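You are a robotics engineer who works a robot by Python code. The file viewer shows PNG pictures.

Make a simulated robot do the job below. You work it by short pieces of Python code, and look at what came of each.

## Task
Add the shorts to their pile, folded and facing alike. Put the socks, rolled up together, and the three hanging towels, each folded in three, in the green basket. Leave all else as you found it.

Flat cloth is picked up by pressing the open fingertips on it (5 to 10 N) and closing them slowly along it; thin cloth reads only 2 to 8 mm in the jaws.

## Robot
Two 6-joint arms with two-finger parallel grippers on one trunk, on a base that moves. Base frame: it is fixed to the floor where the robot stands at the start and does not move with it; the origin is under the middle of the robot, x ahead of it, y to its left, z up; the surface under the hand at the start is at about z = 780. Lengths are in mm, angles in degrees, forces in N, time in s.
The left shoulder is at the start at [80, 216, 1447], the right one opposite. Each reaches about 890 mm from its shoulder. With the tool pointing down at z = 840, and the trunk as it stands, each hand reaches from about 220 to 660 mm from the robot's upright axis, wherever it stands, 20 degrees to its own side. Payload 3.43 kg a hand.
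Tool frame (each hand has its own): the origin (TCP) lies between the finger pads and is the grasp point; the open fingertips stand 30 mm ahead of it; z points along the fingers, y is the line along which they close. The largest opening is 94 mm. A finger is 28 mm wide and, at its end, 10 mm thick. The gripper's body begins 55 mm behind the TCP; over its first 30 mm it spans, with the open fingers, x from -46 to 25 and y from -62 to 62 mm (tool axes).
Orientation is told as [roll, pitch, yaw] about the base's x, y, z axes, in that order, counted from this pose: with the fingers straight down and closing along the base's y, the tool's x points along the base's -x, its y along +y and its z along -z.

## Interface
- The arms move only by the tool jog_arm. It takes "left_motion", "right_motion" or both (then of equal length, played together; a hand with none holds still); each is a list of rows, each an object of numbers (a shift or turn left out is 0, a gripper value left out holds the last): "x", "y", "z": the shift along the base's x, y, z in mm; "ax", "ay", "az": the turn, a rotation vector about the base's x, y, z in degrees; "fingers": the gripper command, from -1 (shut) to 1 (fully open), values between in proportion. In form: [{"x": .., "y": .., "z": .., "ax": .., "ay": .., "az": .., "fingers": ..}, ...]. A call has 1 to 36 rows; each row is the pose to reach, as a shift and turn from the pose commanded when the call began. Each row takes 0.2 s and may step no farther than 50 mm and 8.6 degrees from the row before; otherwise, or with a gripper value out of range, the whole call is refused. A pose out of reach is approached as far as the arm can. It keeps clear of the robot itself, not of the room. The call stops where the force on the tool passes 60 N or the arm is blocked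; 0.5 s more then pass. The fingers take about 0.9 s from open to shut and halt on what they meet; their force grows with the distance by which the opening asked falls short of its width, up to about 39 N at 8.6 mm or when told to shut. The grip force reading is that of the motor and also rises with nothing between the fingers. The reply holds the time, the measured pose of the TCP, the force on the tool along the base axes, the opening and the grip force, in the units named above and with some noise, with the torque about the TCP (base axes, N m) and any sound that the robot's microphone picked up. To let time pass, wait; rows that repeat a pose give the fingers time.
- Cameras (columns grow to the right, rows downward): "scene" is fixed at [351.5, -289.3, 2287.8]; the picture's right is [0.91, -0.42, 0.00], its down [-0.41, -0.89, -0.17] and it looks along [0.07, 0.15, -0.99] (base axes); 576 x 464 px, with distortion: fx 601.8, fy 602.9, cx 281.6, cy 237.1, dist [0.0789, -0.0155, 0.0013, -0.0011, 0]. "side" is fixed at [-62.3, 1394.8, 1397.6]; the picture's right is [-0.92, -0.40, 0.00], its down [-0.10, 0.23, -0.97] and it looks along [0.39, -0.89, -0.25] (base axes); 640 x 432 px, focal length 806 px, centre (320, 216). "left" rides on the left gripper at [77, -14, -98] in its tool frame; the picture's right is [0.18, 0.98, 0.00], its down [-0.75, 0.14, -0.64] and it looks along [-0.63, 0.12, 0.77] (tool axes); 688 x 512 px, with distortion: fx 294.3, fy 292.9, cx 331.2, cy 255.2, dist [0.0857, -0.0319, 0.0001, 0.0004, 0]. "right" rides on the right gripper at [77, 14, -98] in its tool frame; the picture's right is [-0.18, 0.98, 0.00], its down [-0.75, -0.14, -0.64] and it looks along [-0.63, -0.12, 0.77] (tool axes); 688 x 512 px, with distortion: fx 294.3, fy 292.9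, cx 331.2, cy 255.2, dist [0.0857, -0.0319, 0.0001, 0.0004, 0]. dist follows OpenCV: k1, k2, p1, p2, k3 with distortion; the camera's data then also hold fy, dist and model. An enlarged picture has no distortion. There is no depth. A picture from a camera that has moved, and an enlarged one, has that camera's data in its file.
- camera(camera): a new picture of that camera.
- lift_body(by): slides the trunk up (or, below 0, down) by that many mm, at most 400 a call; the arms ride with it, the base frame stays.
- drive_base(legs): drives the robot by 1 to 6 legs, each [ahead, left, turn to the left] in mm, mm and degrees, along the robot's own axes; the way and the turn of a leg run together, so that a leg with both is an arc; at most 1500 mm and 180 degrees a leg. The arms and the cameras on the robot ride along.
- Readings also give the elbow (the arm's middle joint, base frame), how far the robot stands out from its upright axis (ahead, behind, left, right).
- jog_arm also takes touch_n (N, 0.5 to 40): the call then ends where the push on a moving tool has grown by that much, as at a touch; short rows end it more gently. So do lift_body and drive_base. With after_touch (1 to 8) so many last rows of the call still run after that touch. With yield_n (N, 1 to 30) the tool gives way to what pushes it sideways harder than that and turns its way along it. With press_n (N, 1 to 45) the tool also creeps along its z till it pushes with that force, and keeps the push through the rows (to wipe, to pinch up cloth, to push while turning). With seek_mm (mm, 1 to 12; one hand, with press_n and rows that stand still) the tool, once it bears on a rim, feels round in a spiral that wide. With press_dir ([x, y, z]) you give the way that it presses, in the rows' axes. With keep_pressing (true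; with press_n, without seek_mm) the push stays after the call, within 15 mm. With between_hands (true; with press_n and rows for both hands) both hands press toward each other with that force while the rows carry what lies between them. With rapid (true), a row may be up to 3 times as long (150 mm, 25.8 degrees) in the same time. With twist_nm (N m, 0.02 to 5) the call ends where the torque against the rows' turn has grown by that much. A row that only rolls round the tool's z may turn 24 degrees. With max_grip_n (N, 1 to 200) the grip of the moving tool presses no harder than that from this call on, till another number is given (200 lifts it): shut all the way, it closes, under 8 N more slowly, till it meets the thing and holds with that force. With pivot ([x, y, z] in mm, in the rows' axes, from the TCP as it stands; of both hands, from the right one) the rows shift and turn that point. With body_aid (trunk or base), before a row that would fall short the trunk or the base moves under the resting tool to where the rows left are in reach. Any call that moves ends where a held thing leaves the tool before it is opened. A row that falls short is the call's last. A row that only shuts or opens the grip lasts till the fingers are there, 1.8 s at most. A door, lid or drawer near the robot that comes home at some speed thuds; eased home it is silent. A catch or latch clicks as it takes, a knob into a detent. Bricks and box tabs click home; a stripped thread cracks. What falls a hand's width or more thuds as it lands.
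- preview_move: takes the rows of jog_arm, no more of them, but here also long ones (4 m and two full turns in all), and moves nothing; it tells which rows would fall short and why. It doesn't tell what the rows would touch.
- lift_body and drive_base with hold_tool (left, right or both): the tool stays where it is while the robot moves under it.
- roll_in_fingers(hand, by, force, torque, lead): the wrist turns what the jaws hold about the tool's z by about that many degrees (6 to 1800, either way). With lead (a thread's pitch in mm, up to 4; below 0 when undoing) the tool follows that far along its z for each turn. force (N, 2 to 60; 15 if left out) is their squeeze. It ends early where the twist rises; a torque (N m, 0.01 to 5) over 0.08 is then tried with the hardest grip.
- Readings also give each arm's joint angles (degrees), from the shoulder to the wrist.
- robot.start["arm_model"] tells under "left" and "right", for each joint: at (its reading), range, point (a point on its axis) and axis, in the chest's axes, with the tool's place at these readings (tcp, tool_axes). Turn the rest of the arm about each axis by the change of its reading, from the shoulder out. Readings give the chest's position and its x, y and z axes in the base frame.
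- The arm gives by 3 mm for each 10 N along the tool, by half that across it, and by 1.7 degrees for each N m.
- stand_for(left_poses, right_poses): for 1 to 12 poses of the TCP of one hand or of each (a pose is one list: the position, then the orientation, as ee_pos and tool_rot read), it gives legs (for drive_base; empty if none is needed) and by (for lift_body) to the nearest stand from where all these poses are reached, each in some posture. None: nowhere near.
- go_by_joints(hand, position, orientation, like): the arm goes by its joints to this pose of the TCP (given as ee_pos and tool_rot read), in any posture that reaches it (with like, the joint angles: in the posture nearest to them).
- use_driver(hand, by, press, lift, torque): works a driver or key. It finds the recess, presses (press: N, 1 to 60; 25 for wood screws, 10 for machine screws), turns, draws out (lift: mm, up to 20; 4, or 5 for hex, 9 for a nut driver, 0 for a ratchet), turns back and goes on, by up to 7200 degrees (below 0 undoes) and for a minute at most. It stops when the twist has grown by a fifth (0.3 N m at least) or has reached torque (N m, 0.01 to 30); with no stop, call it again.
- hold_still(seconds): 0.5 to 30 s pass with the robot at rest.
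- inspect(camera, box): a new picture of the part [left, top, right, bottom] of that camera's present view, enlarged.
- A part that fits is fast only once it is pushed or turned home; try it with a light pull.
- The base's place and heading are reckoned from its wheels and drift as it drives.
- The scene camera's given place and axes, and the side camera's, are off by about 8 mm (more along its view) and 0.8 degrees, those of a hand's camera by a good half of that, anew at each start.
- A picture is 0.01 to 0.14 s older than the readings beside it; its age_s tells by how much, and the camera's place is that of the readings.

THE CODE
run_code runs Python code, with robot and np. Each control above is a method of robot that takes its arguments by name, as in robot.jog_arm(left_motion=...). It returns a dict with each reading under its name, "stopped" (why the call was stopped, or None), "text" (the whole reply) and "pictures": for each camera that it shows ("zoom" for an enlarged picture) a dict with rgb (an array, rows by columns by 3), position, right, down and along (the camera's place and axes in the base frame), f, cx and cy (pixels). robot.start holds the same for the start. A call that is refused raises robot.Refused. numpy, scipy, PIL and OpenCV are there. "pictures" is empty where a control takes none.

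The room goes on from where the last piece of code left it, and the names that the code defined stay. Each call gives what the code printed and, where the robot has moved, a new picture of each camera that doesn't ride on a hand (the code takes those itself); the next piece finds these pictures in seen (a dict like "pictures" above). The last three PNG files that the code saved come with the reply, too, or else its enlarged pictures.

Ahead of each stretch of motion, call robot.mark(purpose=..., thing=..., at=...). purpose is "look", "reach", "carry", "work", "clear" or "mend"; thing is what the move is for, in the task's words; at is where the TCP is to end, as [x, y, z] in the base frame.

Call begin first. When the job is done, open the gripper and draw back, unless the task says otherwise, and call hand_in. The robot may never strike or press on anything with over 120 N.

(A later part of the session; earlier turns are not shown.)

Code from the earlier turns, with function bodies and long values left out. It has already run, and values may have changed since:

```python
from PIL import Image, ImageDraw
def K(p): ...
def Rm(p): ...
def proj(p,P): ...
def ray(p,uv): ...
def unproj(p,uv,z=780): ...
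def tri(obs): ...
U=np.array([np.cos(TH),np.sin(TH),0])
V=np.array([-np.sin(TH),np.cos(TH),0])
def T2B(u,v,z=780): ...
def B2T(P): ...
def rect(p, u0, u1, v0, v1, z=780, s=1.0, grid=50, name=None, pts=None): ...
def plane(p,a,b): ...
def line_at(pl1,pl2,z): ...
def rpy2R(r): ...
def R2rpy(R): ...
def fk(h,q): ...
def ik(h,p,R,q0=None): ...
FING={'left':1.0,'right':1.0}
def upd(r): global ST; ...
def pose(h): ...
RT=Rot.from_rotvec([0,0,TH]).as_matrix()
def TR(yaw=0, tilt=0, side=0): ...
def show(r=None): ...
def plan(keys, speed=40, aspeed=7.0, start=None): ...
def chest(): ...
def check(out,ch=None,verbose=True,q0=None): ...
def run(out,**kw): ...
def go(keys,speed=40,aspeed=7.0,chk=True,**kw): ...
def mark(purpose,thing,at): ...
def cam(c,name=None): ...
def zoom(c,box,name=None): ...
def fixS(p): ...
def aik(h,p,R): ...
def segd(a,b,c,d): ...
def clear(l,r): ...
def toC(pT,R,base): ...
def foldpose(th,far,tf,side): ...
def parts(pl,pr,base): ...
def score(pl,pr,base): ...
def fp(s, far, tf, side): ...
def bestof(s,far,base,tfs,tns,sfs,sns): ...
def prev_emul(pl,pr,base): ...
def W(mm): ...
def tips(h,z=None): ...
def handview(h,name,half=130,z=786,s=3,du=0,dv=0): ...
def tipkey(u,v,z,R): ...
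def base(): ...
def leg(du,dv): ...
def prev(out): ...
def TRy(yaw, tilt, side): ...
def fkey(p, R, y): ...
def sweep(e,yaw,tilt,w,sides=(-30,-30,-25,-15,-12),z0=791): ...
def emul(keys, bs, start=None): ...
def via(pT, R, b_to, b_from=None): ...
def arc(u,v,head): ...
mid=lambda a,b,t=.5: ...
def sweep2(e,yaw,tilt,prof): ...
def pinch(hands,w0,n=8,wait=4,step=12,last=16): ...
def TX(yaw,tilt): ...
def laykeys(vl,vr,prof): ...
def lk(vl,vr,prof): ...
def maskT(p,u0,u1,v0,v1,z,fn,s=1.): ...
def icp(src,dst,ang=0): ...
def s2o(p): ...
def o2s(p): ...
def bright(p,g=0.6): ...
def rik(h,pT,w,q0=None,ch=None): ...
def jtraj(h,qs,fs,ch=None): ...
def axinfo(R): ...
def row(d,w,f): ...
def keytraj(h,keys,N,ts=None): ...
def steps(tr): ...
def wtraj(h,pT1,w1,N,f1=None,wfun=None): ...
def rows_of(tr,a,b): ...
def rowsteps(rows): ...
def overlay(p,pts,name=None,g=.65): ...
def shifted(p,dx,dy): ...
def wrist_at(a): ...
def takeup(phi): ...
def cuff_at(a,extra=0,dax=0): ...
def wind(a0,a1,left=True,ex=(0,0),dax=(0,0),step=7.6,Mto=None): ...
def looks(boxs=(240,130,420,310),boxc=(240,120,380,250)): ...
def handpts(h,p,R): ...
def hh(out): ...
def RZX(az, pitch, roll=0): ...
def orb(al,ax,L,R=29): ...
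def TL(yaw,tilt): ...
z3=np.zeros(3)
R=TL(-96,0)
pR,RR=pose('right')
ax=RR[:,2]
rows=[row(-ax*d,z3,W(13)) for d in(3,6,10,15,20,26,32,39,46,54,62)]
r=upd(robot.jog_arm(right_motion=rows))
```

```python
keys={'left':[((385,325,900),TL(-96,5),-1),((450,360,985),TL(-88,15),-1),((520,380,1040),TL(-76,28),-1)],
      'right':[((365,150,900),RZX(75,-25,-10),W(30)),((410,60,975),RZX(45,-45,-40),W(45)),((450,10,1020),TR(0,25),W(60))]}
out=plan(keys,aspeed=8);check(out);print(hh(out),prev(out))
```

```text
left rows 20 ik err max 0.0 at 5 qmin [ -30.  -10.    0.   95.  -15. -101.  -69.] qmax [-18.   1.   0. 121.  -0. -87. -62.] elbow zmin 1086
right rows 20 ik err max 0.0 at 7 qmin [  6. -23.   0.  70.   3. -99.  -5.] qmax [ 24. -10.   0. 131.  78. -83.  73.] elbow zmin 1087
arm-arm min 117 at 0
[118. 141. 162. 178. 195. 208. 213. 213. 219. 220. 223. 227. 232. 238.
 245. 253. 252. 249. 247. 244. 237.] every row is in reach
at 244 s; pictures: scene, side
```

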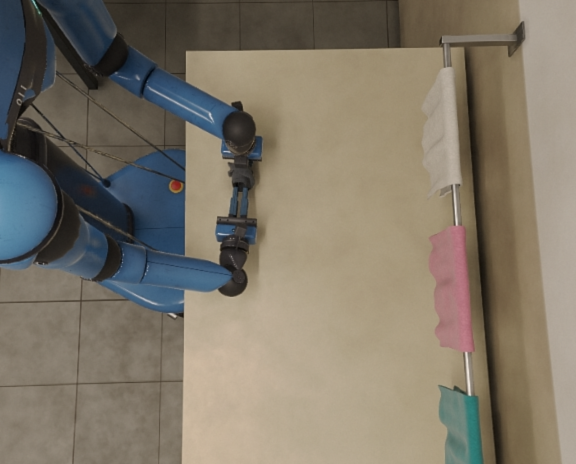

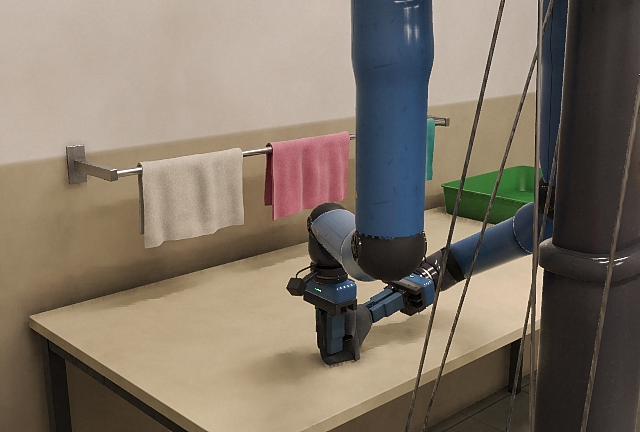

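```python
keys['left'][-1]=((570,330,1085),TL(-72,35),-1);keys['right'][-1]=((450,10,1050),TR(0,28),W(60))
out=plan(keys,aspeed=8);print(prev(out))
mark('carry','socks',(545,-850,1085))
r=run(out);show(r)
r=upd(robot.drive_base(legs=[leg(-20,-690),arc(base()[0],base()[1]-0,base()[2]) if False else [48,-296,-20]]));show(r)
La=cam('left');Ra=cam('right')
Image.fromarray(np.hstack([bright(La,.8),bright(Ra,.8)])).save('c.png')
rect(La,480,1000,-1150,-550,z=783,s=1.5,grid=20,name='a.png');rect(La,480,1000,-1150,-550,z=874,s=1.5,grid=20,name='b.png')
```

```text
every row is in reach
t=249.0 stopped=None
 left T[ 570.6  329.9 1085.2] rpyT[ 34.7   0.1 -72.5] F_T[-2.6 -1.2  0. ] w=17.9 gf=20.2 q=[-27  11   0 114 -24 -98 -55]
 right T[ 449.8   10.2 1050.3] rpyT[ -0.2 -27.9  -0. ] F_T[ 1.1 -2.6 -0.6] w=60.4 gf=0.2 q=[  6 -13   0 136   3 -95  -5]
 base T[ 31.1 250.6] head 0.1 chest z 1450
t=274.7 stopped=None
 left T[ 546.8 -832.4 1085.1] rpyT[ 34.7  -0.3 -92.2] F_T[-0.2  1.8  1.3] w=17.9 gf=19.9 q=[-27  11   0 114 -24 -98 -54]
 right T[  323.4 -1091.3  1050.9] rpyT[ -0.4 -27.9 -20.1] F_T[ 0.7 -2.3 -2. ] w=60.4 gf=0.2 q=[  6 -13   0 136   3 -95  -5]
 base T[  14.2 -721.6] head -20.2 chest z 1450
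at 275 s; pictures: scene, side, c.png, a.png, b.png
```

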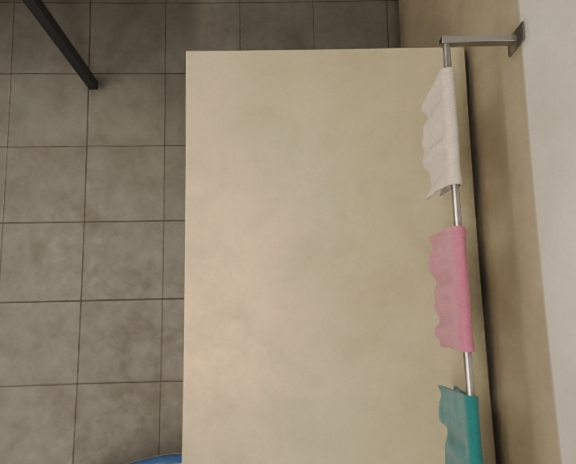

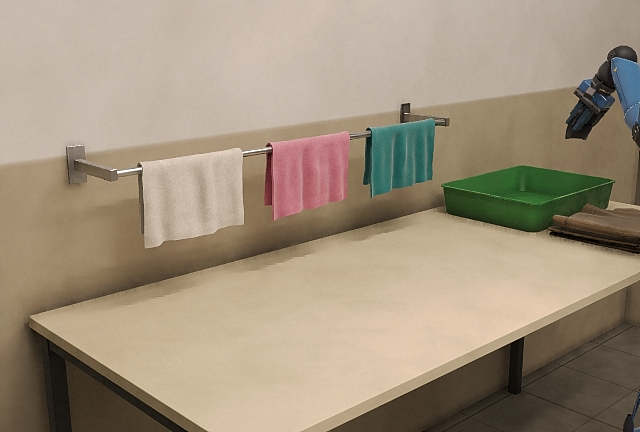

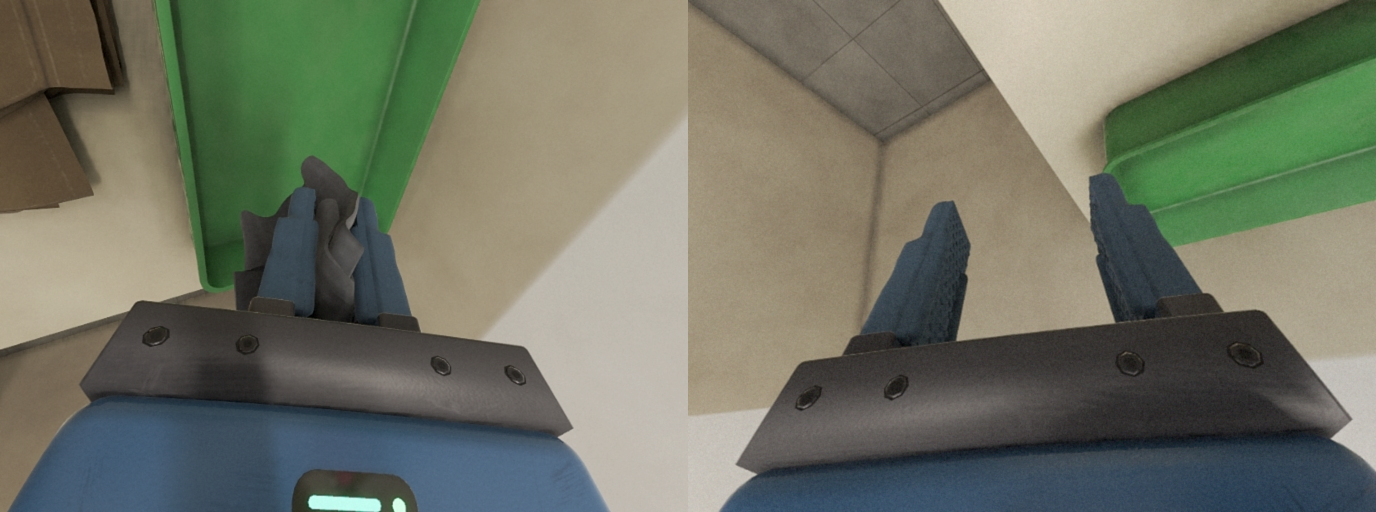

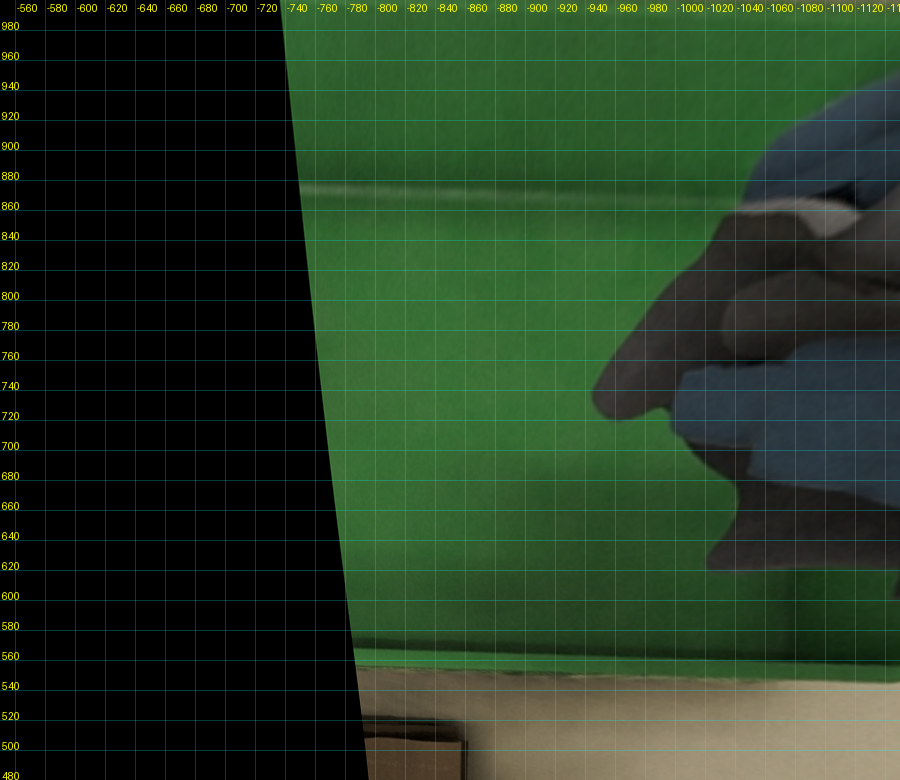

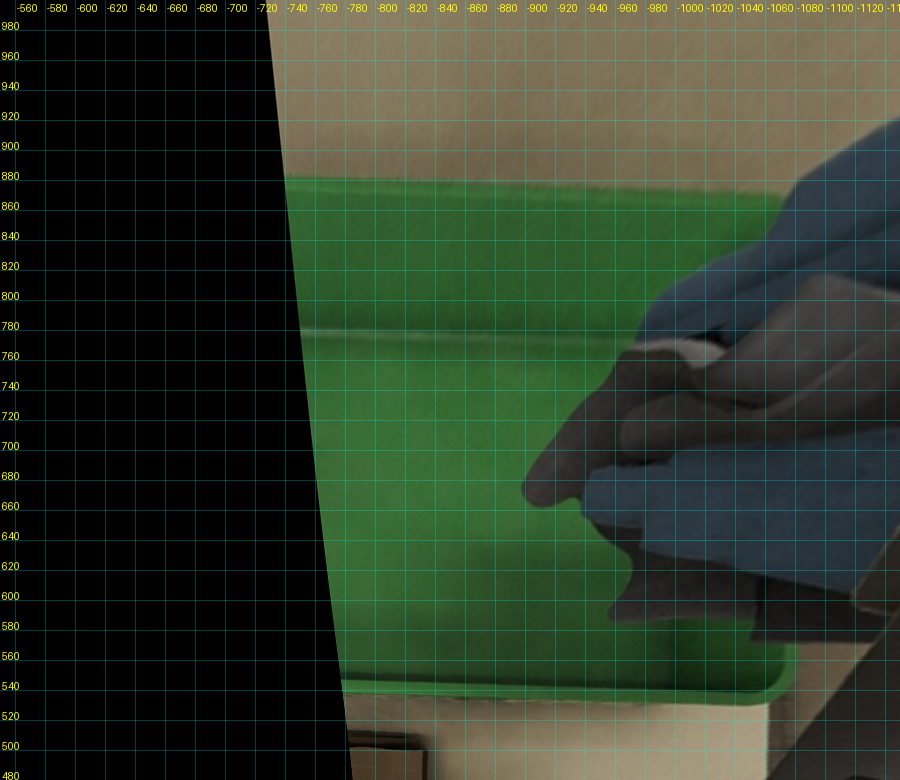

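```python
mark('carry','socks',(750,-975,824))
r=upd(robot.lift_body(by=-140));show(r)
R=TL(-118,56)
keys={'left':[((690,-935,940),TL(-110,45),-1),((752,-972,880),TL(-118,54),-1),((750,-972,826),R,-1,4)]}
out=plan(keys,speed=28,aspeed=5);res=check(out);print(prev(out));print(np.round(B2T(res['left'][1][-1])))
r=run(out);show(r)
La=cam('left');Image.fromarray(bright(La,.7)).save('a.png')
Image.fromarray(bright(zoom('side',[470,120,640,240]),.7)).save('b.png')
```

```text
t=277.1 stopped=None
 left T[ 545.8 -834.5  946.1] rpyT[ 34.8  -0.1 -92.2] F_T[-0.5 -0.   2.5] w=17.9 gf=19.9 q=[-27  11   0 114 -24 -98 -54]
 right T[  323.  -1093.9   911.5] rpyT[ -0.2 -27.9 -20.2] F_T[ 0.3 -2.3 -0.7] w=60.4 gf=0.0 q=[  6 -13   0 136   3 -96  -5]
 base T[  14.2 -721.7] head -20.2 chest z 1311
left rows 14 ik err max 0.0 at 6 qmin [-27.  11.   0.  37. -24. -98. -73.] qmax [-18.  39.   0. 114. -14. -22. -54.] elbow zmin 963
every row is in reach
[[ 163. -547. 1413.]
 [ 163. -547. 1311.]
 [ 217. -589. 1227.]
 [ 366. -707. 1054.]
 [ 436. -762.  993.]
 [ 600. -892.  941.]
 [ 651. -919.  901.]
 [ 750. -972.  826.]]
t=280.6 stopped=None
 left T[ 750.2 -972.6  825.5] rpyT[  55.7    0.  -117.9] F_T[0.3 0.9 1. ] w=17.5 gf=19.5 q=[-18  39   0  37 -23 -22 -62]
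 right T[  322.4 -1094.2   910.3] rpyT[ -0.2 -27.9 -20.2] F_T[ 0.1 -3.8 -1.2] w=60.4 gf=0.0 q=[  6 -13   0 136   3 -95  -5]
 base T[  14.2 -721.7] head -20.2 chest z 1311
at 281 s; pictures: scene, side, a.png, b.png
```

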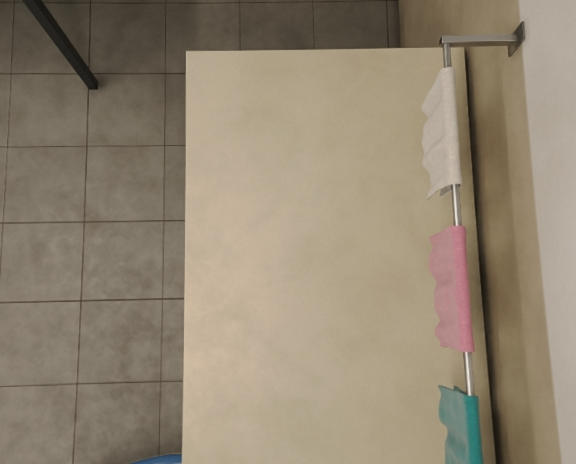

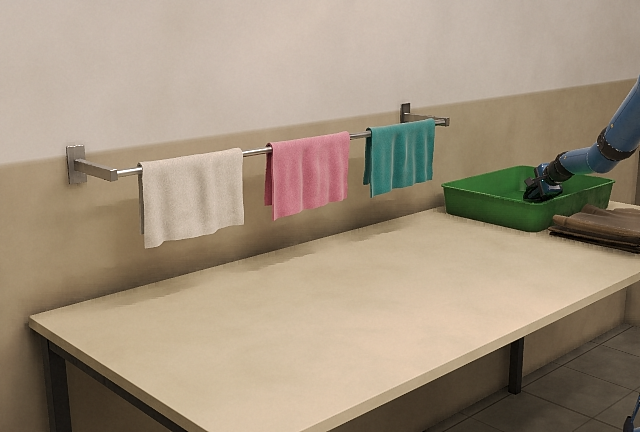

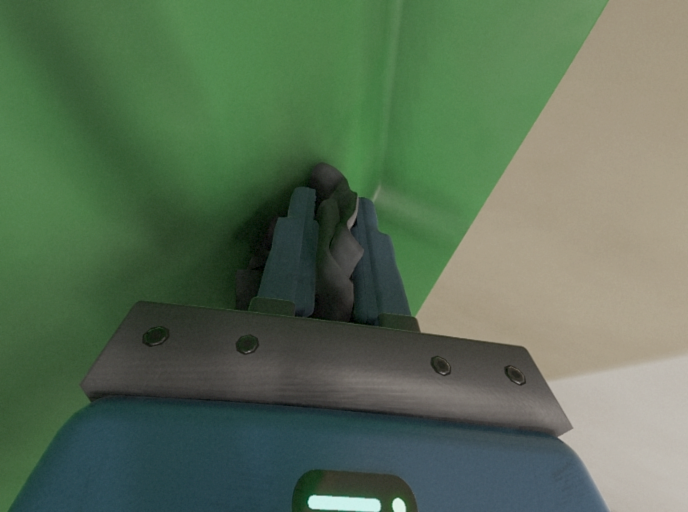

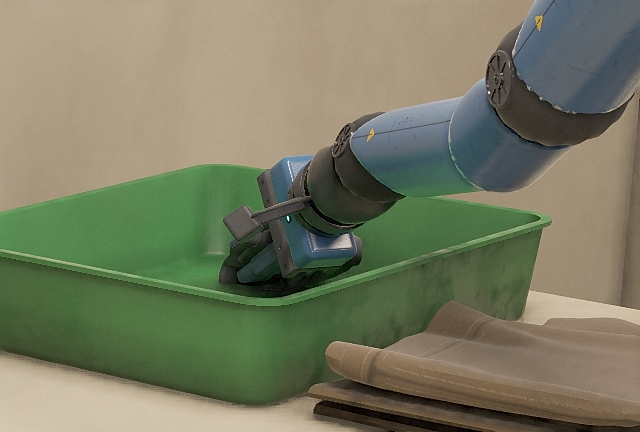

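```python
R=TL(-118,56);xt=(RT.T@R)[:,0];p=np.array([750,-972,829.])
keys={'left':[(tuple(p),R,W(40),3),(tuple(p+25*xt+[0,0,2]),R,W(44),3),(tuple(p+55*xt+[-8,0,8]),R,W(46),3),((735,-895,900),TL(-110,45),W(55)),((680,-880,950),TL(-100,28),W(60))]}
out=plan(keys,speed=25,aspeed=5);res=check(out);print(prev(out))
mark('clear','socks',(680,-880,950))
r=run(out,max_grip_n=200);show(r)
La=cam('left');Image.fromarray(bright(La,.7)).save('a.png')
Image.fromarray(bright(zoom('side',[480,150,620,240]),.7)).save('b.png')
Lb=dict(La);Lb['rgb']=bright(La,.7);rect(Lb,540,900,-1120,-780,z=800,s=2,grid=20,name='c.png')
```

```text
left rows 17 ik err max 0.0 at 14 qmin [-18.  29.   0.  36. -23. -91. -78.] qmax [-13.  40.   0.  84. -10. -22. -62.] elbow zmin 1013
every row is in reach
t=284.8 stopped=None
 left T[ 679.6 -879.7  949.7] rpyT[ 2.820e+01  1.000e-01 -1.003e+02] F_T[-2.9  0.2 -1.5] w=60.0 gf=0.1 q=[-17  32   0  84 -12 -90 -66]
 right T[  322.4 -1094.1   910.2] rpyT[ -0.2 -27.9 -20.2] F_T[-0.  -3.8 -1.1] w=60.4 gf=0.1 q=[  6 -13   0 136   3 -95  -5]
 base T[  14.2 -721.7] head -20.2 chest z 1311
at 285 s; pictures: scene, side, a.png, b.png, c.png
```

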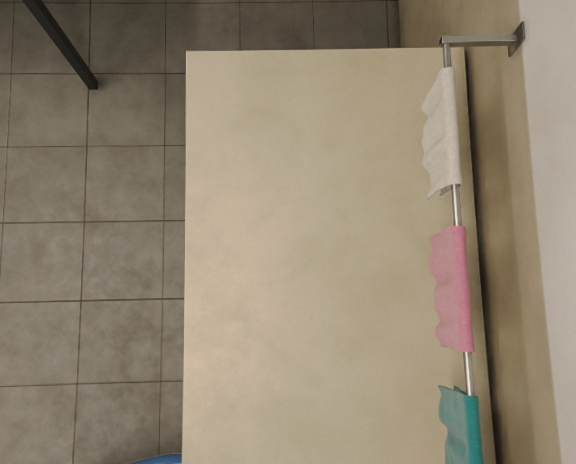

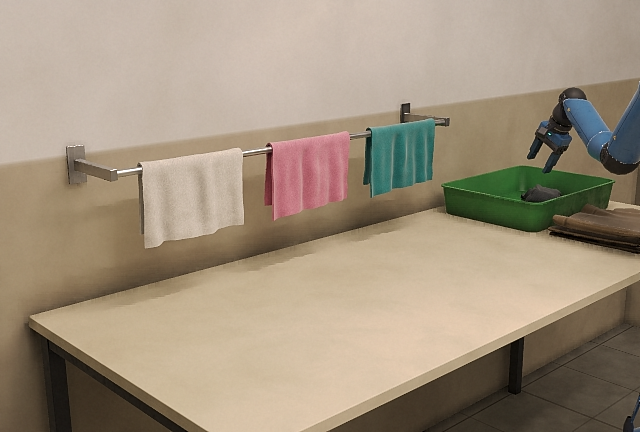

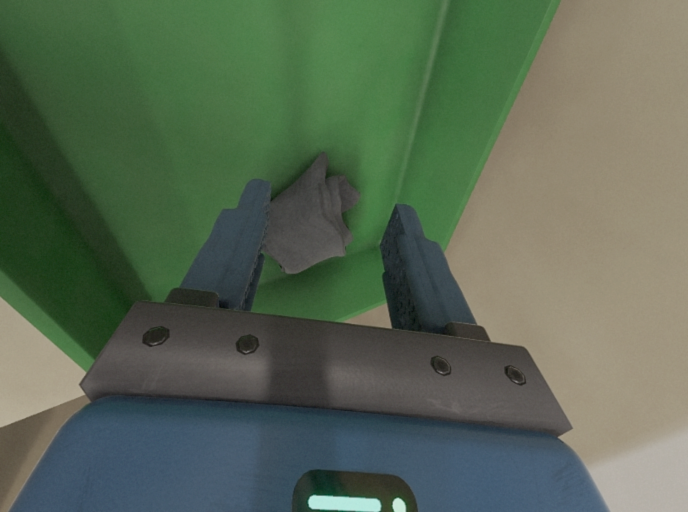

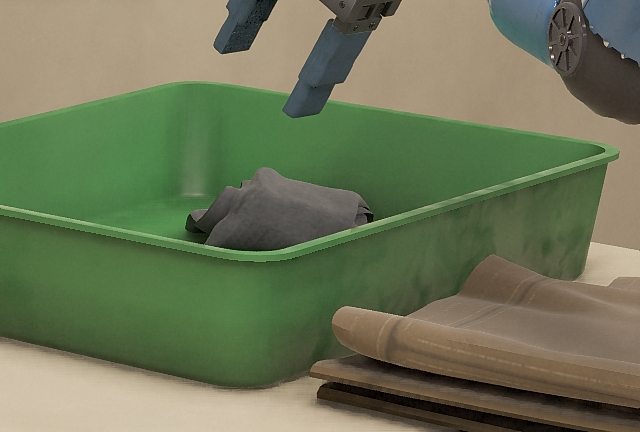

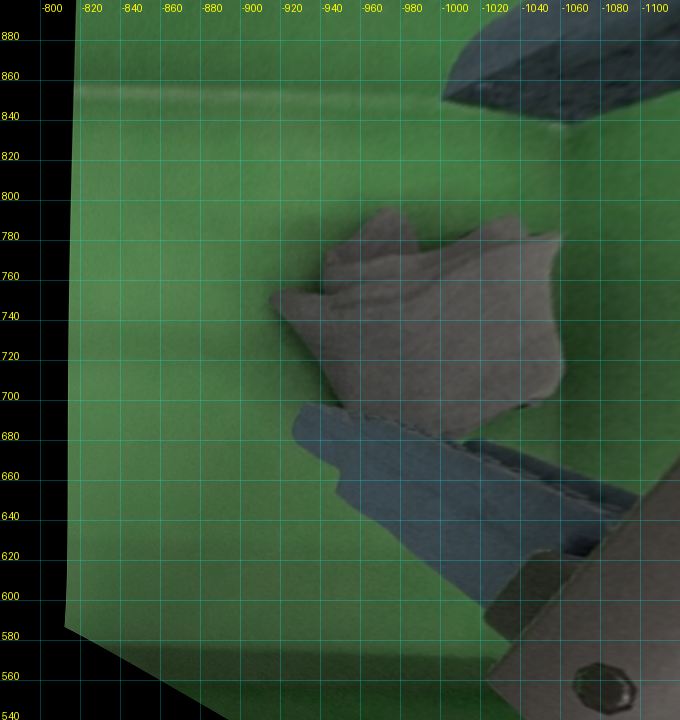

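```python
Image.fromarray(bright(zoom('left',[240,140,390,290]),.5)).save('a.png')
Image.fromarray(bright(zoom('side',[505,170,580,215]),.5)).save('b.png')
Image.fromarray(bright(zoom('side',[250,110,460,230]),.9)).save('c.png')
```

```text
at 285 s; pictures: a.png, b.png, c.png
```

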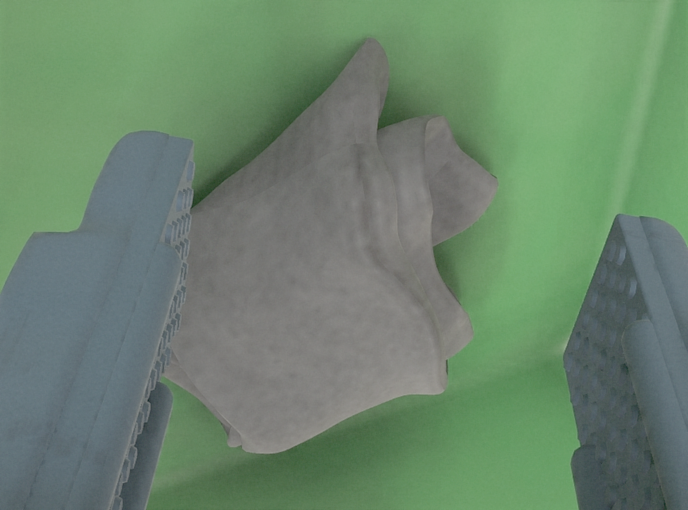

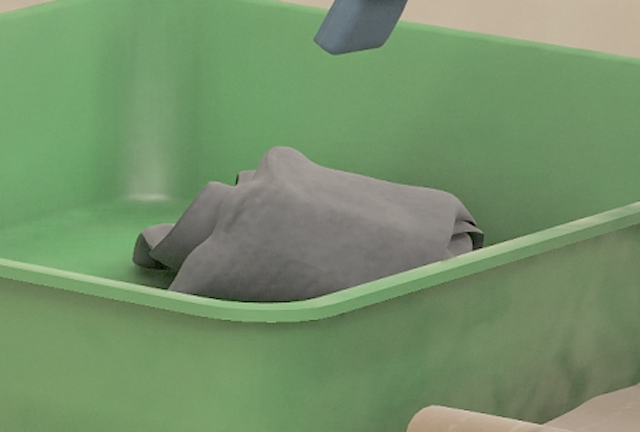

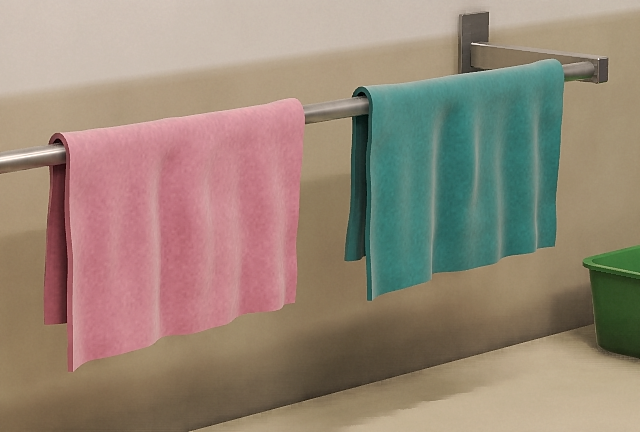

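```python
Zt=zoom('side',[250,110,460,230]);Zw=zoom('side',[110,130,290,260],'a.png')
Zc=fixS(zoom('scene',[410,40,490,260],'b.png'));Zd=fixS(zoom('scene',[400,215,520,464],'c.png'))
for z in(Zc,Zd): print(z['f'],z['cx'],z['cy'])
```

```text
1274.5 -47.3 412.5
1130.5 23.1 41.3
at 285 s; pictures: a.png, b.png, c.png
```

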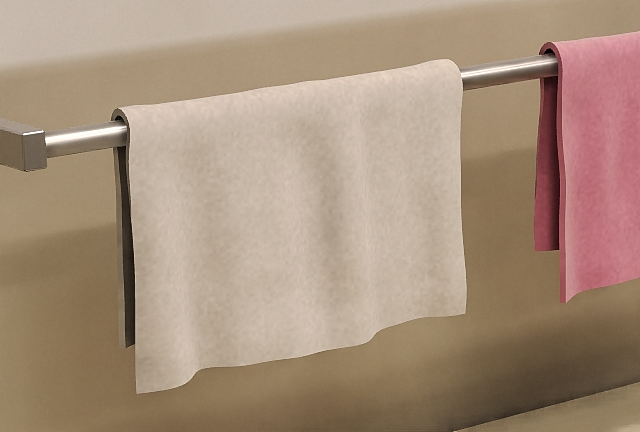

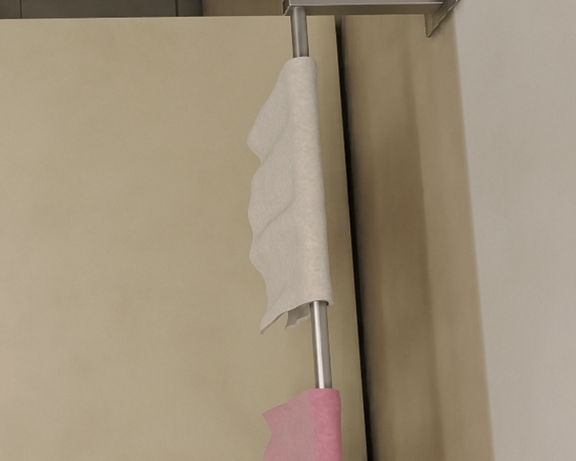

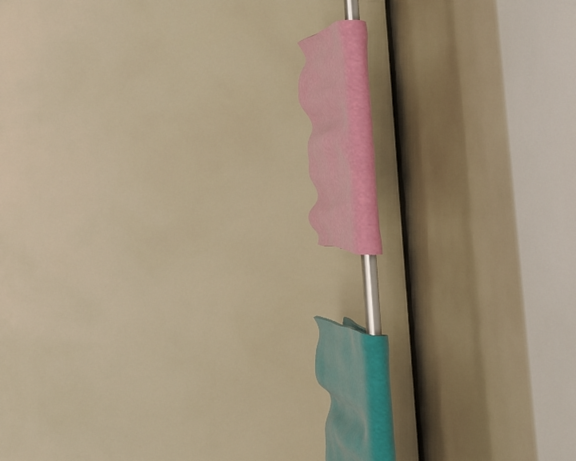

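```python
def onv(p,uv,v):
    d=ray(p,uv)[0];o=np.array(p['position']);return B2T(o+d*(v-o@V)/(d@V))
def onu(p,uv,u):
    d=ray(p,uv)[0];o=np.array(p['position']);return B2T(o+d*(u-o@U)/(d@U))
for nm,obs in(('white L top',[(Zc,(302,57)),(Zw,(121,108))]),('white R top',[(Zc,(320,301)),(Zw,(448,59))]),('white R front bot',[(Zc,(261,334)),(Zw,(466,314))]),('pink L top',[(Zd,(353,20)),(Zt,(59,132))]),('pink R top',[(Zd,(369,254)),(Zt,(294,98))]),('pink L bot',[(Zd,(298,42)),(Zt,(70,371))]),('pink R bot',[(Zd,(320,244)),(Zt,(296,302))]),('teal L top',[(Zd,(374,335)),(Zt,(361,86))]),('teal L bot',[(Zd,(315,317)),(Zt,(369,301))]),('teal L back bot',[(Zd,(345,318)),(Zt,(346,260))])):
    X,e=tri(obs);print(nm,np.round(B2T(X)),np.round(np.abs(e).max(),1))
print('white',onv(Zw,(121,108),432),onv(Zw,(138,393),432),onv(Zw,(122,347),432))
print('pink',onv(Zt,(59,132),88),onv(Zt,(70,371),88),onv(Zt,(46,323),88))
print('teal R',onu(Zt,(553,59),820),onu(Zt,(556,245),808))
print('bar dia',np.linalg.norm(onu(Zw,(85,125),810)-onu(Zw,(85,152),810)))
```

```text
white L top [ 807.  441. 1092.] 4.2
white R top [ 811.  190. 1092.] 2.1
white R front bot [794. 196. 920.] 6.1
pink L top [ 809.  104. 1095.] 1.8
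pink R top [ 811. -144. 1095.] 1.3
pink L bot [795. 110. 912.] 3.5
pink R bot [ 803. -137.  926.] 4.9
teal L top [ 811. -224. 1096.] 0.5
teal L bot [ 797. -221.  914.] 2.3
teal L back bot [ 824. -220.  946.] 1.9
white [ 818.30392251  432.         1087.95111595] [817.41969129 432.         905.2069809 ] [834.29258741 432.         931.84116691]
pink [ 826.70004653   88.         1090.11093834] [817.71316269  88.         903.08083109] [846.91752711  88.         936.28887701]
teal R [ 820.         -481.7159363  1094.86841038] [ 808.         -480.97177183  923.76299008]
bar dia 16.567884915859832
at 285 s; pictures: none, as the robot has not moved
```

```python
def two(vl,vr,prof):
    return {h:[((k[0],v,k[1]),TR(90,k[2]))+tuple(k[3:]) for k in prof] for h,v in(('left',vl),('right',vr))}
bs=(12,-352,0,1311)
print(emul(two(-277,-447,[(700,1080,80),(790,1076,80),(840,1066,80),(780,1080,80),(640,1170,75),(600,1080,50)]),bs))
for vb in(-740,-770):
    print(emul(two(-695,-865,[(600,1080,50),(690,1010,40),(815,900,35),(770,875,42),(712,818,50),(670,860,45),(650,960,40)]),(12,vb,0,1311)))
pl=via((690,-277,1082),TR(90,80),bs);pr=via((690,-447,1082),TR(90,80),bs)
keys={'left':[((620,-800,1030),mid(pose('left')[1],TR(-10,55),.95),W(45)),(pl[0],pl[1],W(45))],'right':[((480,-1090,1000),mid(pose('right')[1],pr[1],.5),W(45)),(pr[0],pr[1],W(45))]}
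out=plan(keys,aspeed=8);check(out);print(hh(out),prev(out))
```

```text
every row is in reach
every row is in reach
every row is in reach
left rows 24 ik err max 0.0 at 18 qmin [-20.  12.   0.  84. -30. -91. -66.] qmax [-16.  32.   0. 122. -12. -47. 112.] elbow zmin 963
right rows 24 ik err max 0.0 at 24 qmin [-17. -13.   0. 109. -26. -95. -71.] qmax [  6.  15.   0. 136.   3. -47.  -5.] elbow zmin 947
arm-arm min 170 at 24
[250. 235. 222. 211. 201. 191. 184. 177. 172. 163. 152. 140. 135. 134.
 134. 123. 108.  94.  82.  74.  69.  57.  51.  38.  24.] every row is in reach
at 285 s; pictures: scene, side
```

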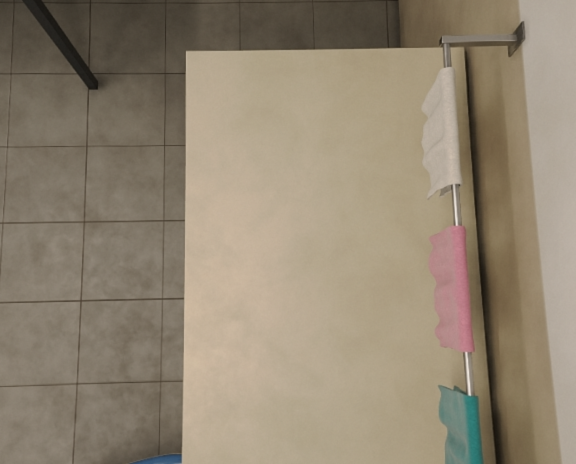

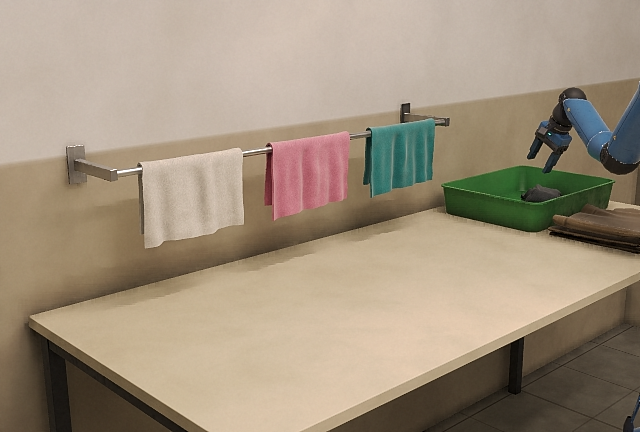

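```python
mark('reach','towels',(690,-277,1082))
r=run(out);show(r)
r=upd(robot.drive_base(legs=[arc(8,-356,0)]));show(r)
La=cam('left');Ra=cam('right')
Image.fromarray(np.hstack([bright(La,.8),bright(Ra,.8)])).save('c.png')
```

```text
t=290.3 stopped=None
 left T[ 676.7 -885.3 1082.3] rpyT[-80.    0.2  69.8] F_T[-0.8  0.1  0.4] w=45.2 gf=0.0 q=[-20  16   0 108 -26 -47 112]
 right T[  617.2 -1044.3  1082.4] rpyT[-79.8  -0.1  69.8] F_T[ 1.6 -2.9 -0.4] w=46.4 gf=0.0 q=[-17  15   0 109 -23 -47 -71]
 base T[  14.2 -721.6] head -20.2 chest z 1311
t=293.1 stopped=None
 left T[ 688.3 -293.2 1081.6] rpyT[-79.9   0.1  89.9] F_T[-0.8  1.6  1.2] w=45.2 gf=0.1 q=[-20  16   0 108 -26 -47 112]
 right T[ 687.4 -462.8 1081.4] rpyT[-79.7  -0.2  89.9] F_T[ 2.  -2.  -0.5] w=46.4 gf=0.1 q=[-17  15   0 109 -23 -47 -71]
 base T[   8.8 -366.5] head 0.1 chest z 1311
at 293 s; pictures: scene, side, c.png
```

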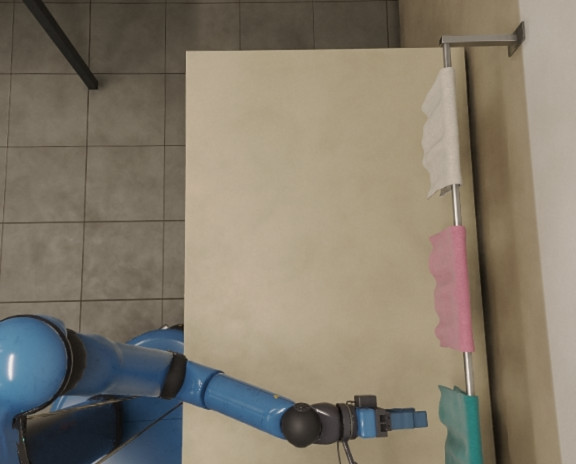

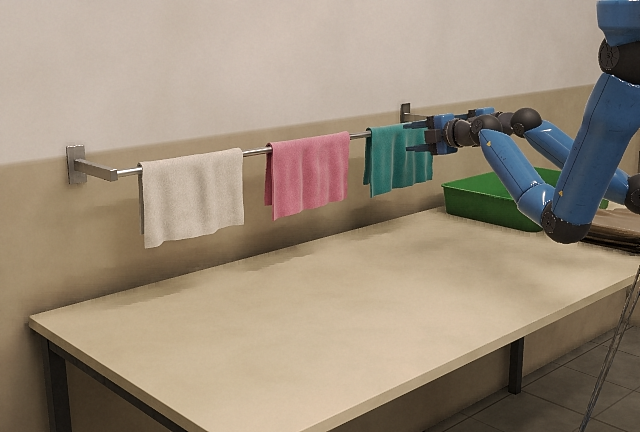

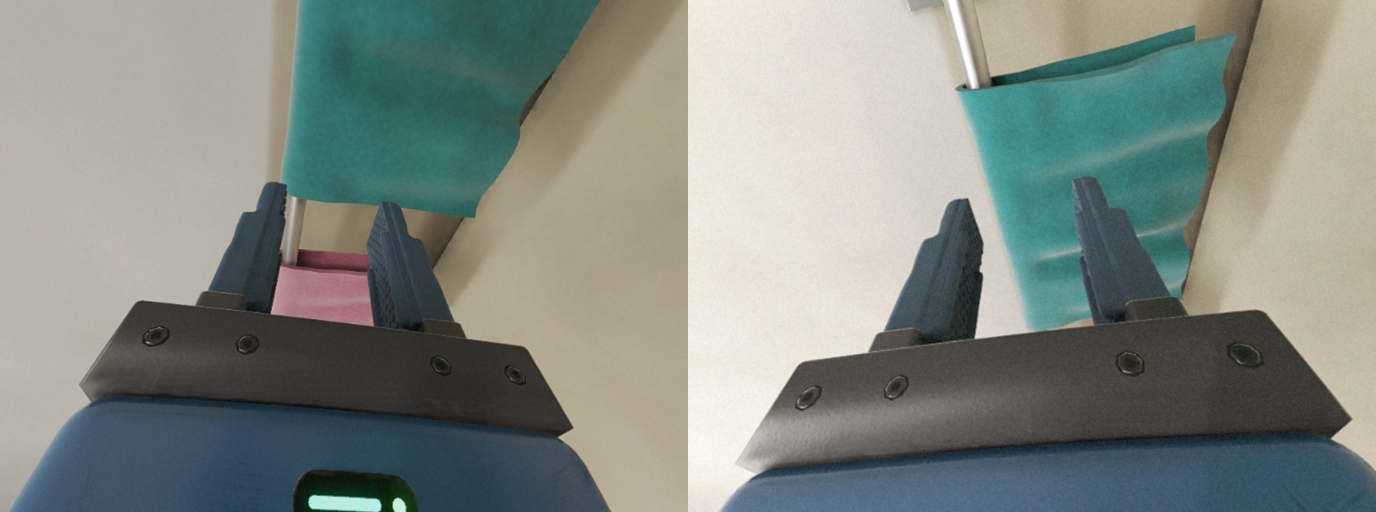

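```python
Zc=fixS(zoom('scene',[380,350,500,464]));overlay(Zc,tips('left'),'a.png',1)
Zl=zoom('left',[230,130,500,290]);overlay(Zl,tips('left'),'b.png',.8)
Zr=zoom('right',[200,0,560,200]);overlay(Zr,tips('right'),'c.png',.8)
print(np.round(B2T(tips('left'))))
```

```text
[[ 714. -307. 1054.]
 [ 714. -279. 1054.]
 [ 712. -279. 1044.]
 [ 712. -307. 1044.]
 [ 722. -307. 1099.]
 [ 722. -279. 1099.]
 [ 724. -279. 1108.]
 [ 724. -307. 1108.]]
at 293 s; pictures: a.png, b.png, c.png
```

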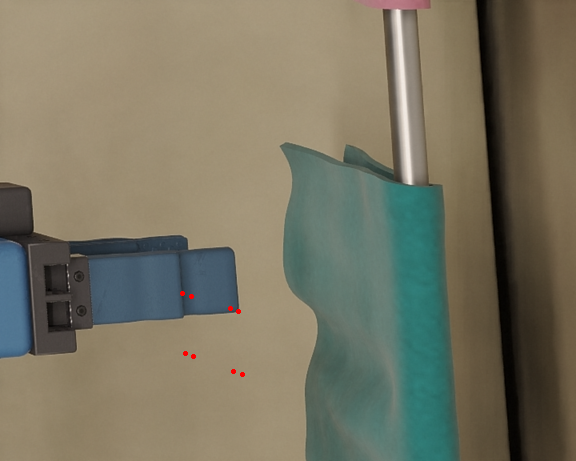

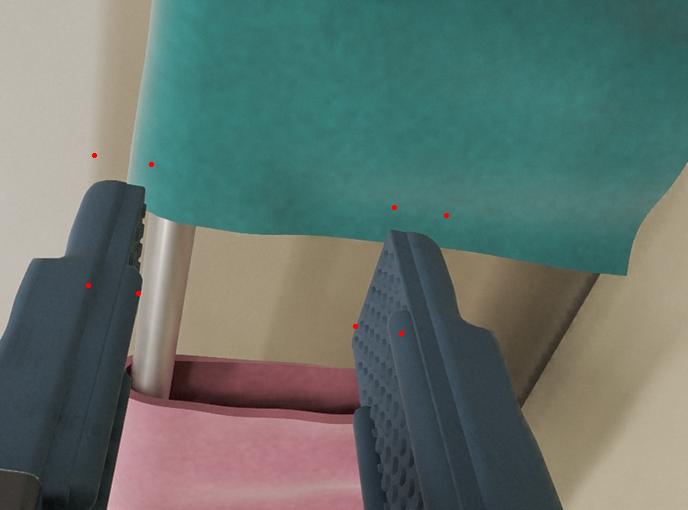

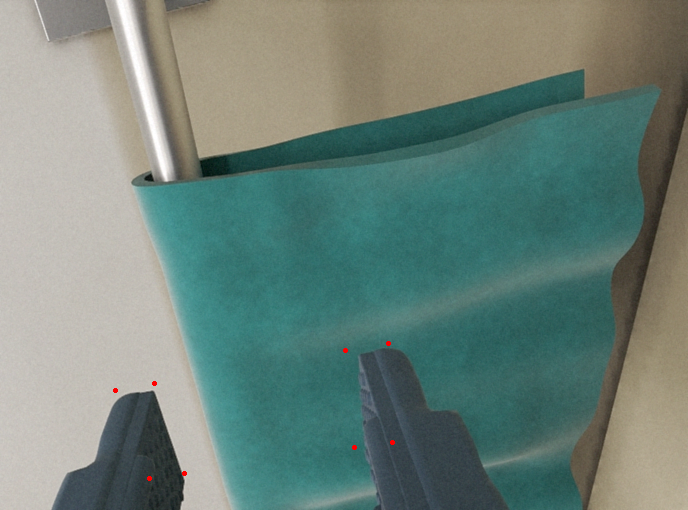

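```python
Zc2=shifted(Zc,-3,-62)
b=B2T(unproj(Zc2,[(400,10),(411,183),(428,455)],1082));print(np.round(b,1))
print('left cam bar',np.round(onu(Zl,(171,225),b[1,0]),1),np.round(onu(Zl,(153,390),b[1,0]),1),'edge',np.round(onu(Zl,(200,226),b[1,0]-12)))
print('right cam bar',np.round(onu(Zr,(176,178),b[1,0]+3),1),np.round(onu(Zr,(135,0),b[1,0]+3),1),'top',np.round(onu(Zr,(132,182),b[1,0]+3),1),'edge',np.round(onu(Zr,(180,185),b[1,0]-10),1))
print('bottoms',np.round(onu(Zl,(626,275),b[1,0]-15)),np.round(onu(Zr,(659,87),b[1,0]-14)),np.round(onu(Zr,(584,70),b[1,0]+15)))
print('bar dia by right cam',np.degrees(np.arccos(ray(Zr,(151,176))[0]@ray(Zr,(201,170))[0])))
print(B2T(Zr['position']),B2T(Zl['position']))
```

```text
[[ 814.5 -173.4 1082. ]
 [ 814.6 -253.6 1082. ]
 [ 814.7 -376.  1082. ]]
left cam bar [ 814.6 -241.8 1079.6] [ 814.6 -168.6 1078.4] edge [ 803. -249. 1072.]
right cam bar [ 817.6 -502.9 1079. ] [ 817.6 -550.  1078.2] top [ 817.6 -505.  1094. ] edge [ 804.6 -502.7 1078.6]
bottoms [ 800. -244.  914.] [ 801. -497.  915.] [ 830. -502.  924.]
bar dia by right cam 4.283280887164602
[ 589.36700345 -539.35181955 1085.5       ] [ 594.22254782 -369.06701785 1113.2       ]
at 293 s; pictures: none, as the robot has not moved
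```

```python
def barpose(Cb,g,depth,w,gap=0,R=13,centre=False):
    a=np.radians(g);e=np.array([np.cos(a),-np.sin(a)]);n=np.array([np.sin(a),np.cos(a)])
    p=np.array(Cb)+(0 if centre else (R+gap-w/2))*n+(depth-30)*e
    return (p[0],p[1],90-g,W(w))
def ndir(g):
    a=np.radians(g);return T2B(np.sin(a),0,np.cos(a)),T2B(np.cos(a),0,-np.sin(a))
Cb=(815,1079.5);VL,VR=-298,-468
keys=two(VL,VR,[barpose(Cb,25,-25,94,gap=14),barpose(Cb,25,2,94,gap=3)+(3,)])
out=plan(keys,speed=25,aspeed=5);check(out);print(prev(out))
mark('reach','towels',keys['left'][-1][0])
r=run(out);show(r)
def tlook(box=(350,95,520,215)):
    Image.fromarray(bright(zoom('side',list(box)),.85)).save('a.png')
    l=cam('left');r_=cam('right');Image.fromarray(np.hstack([bright(l,.8),bright(r_,.8)])).save('c.png');return l,r_
La,Ra=tlook()
```

```text
left rows 6 ik err max 0.0 at 3 qmin [-20.  16.   0.  87. -26. -62. 106.] qmax [-16.  33.   0. 107. -17. -47. 112.] elbow zmin 973
right rows 6 ik err max 0.0 at 2 qmin [-17.  15.   0.  89. -23. -62. -78.] qmax [-13.  32.   0. 109. -14. -47. -71.] elbow zmin 970
arm-arm min 170 at 0
every row is in reach
t=295.5 stopped=None
 left T[ 775.7 -295.1 1063.1] rpyT[-65.1   0.2  90. ] F_T[-3.2 -0.5  1.5] w=93.9 gf=0.0 q=[-16  33   0  87 -18 -56 107]
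 right T[ 776.4 -467.  1064. ] rpyT[-65.1  -0.1  89.8] F_T[ 1.1 -3.2 -1. ] w=93.9 gf=0.1 q=[-13  32   0  89 -14 -57 -76]
 base T[  12. -365.] head 0.5 chest z 1311
at 295 s; pictures: scene, side, a.png, c.png
```

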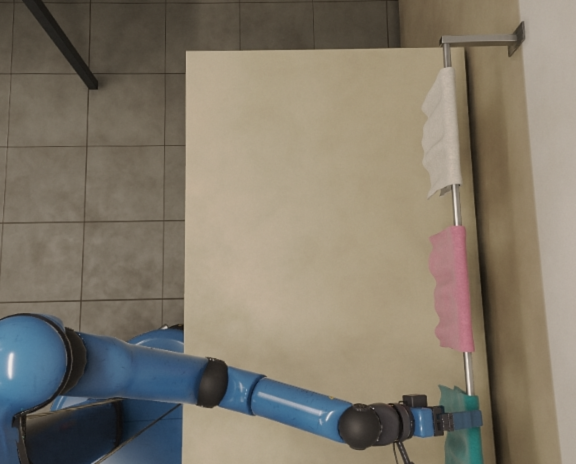

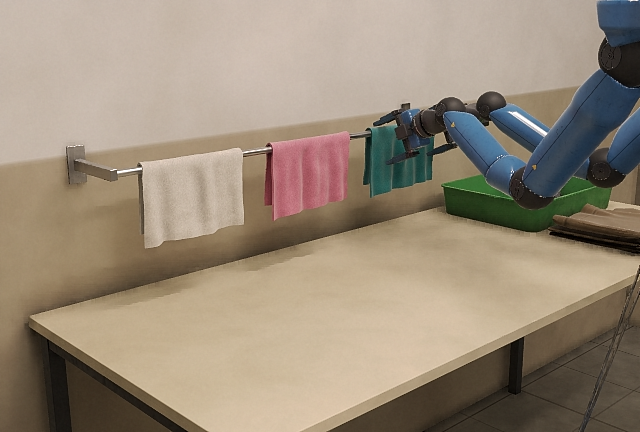

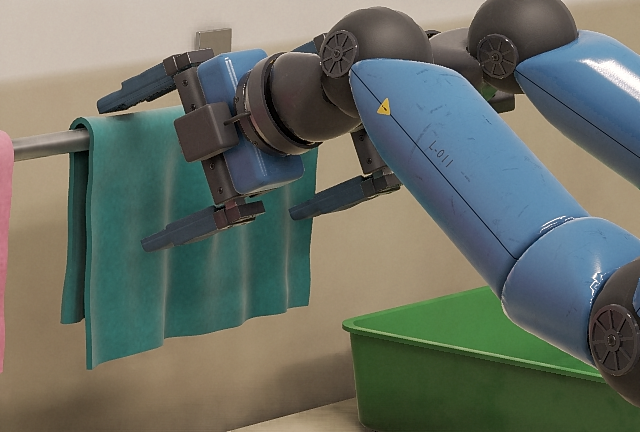

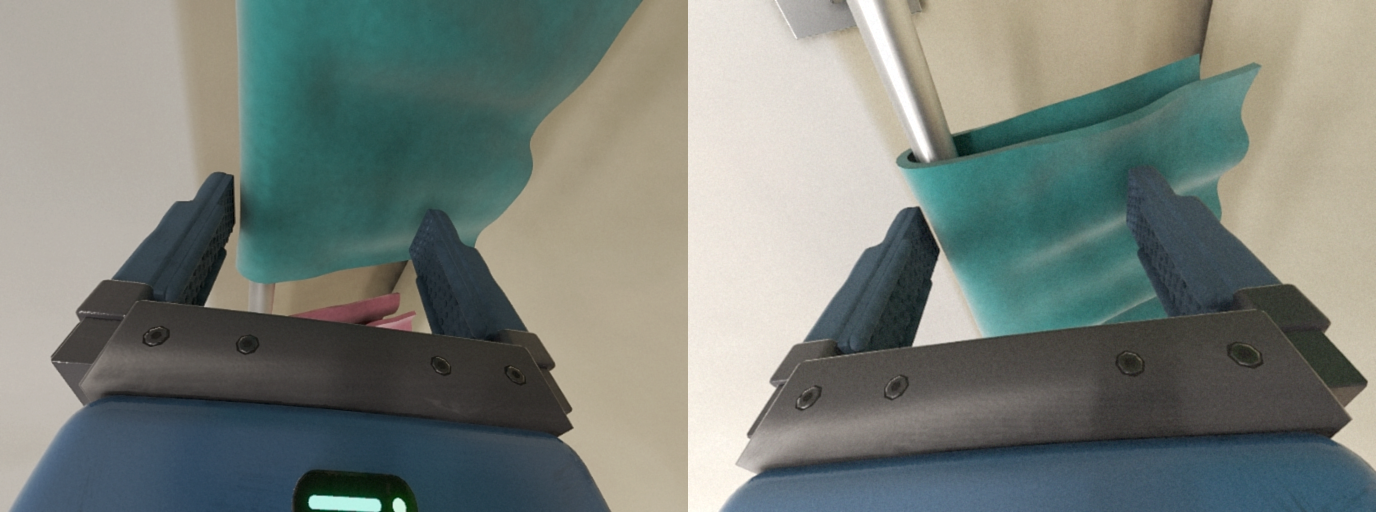

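```python
import inspect as _i
print(pose('left')[0],pose('right')[0],FING,Cb)
tlook([150,100,500,330])
```

```text
[ 585.5 -588.2 1063.1] [ 515.4 -745.1 1064. ] {'left': 1.0, 'right': 1.0} (815, 1079.5)
at 295 s; pictures: a.png, c.png
```

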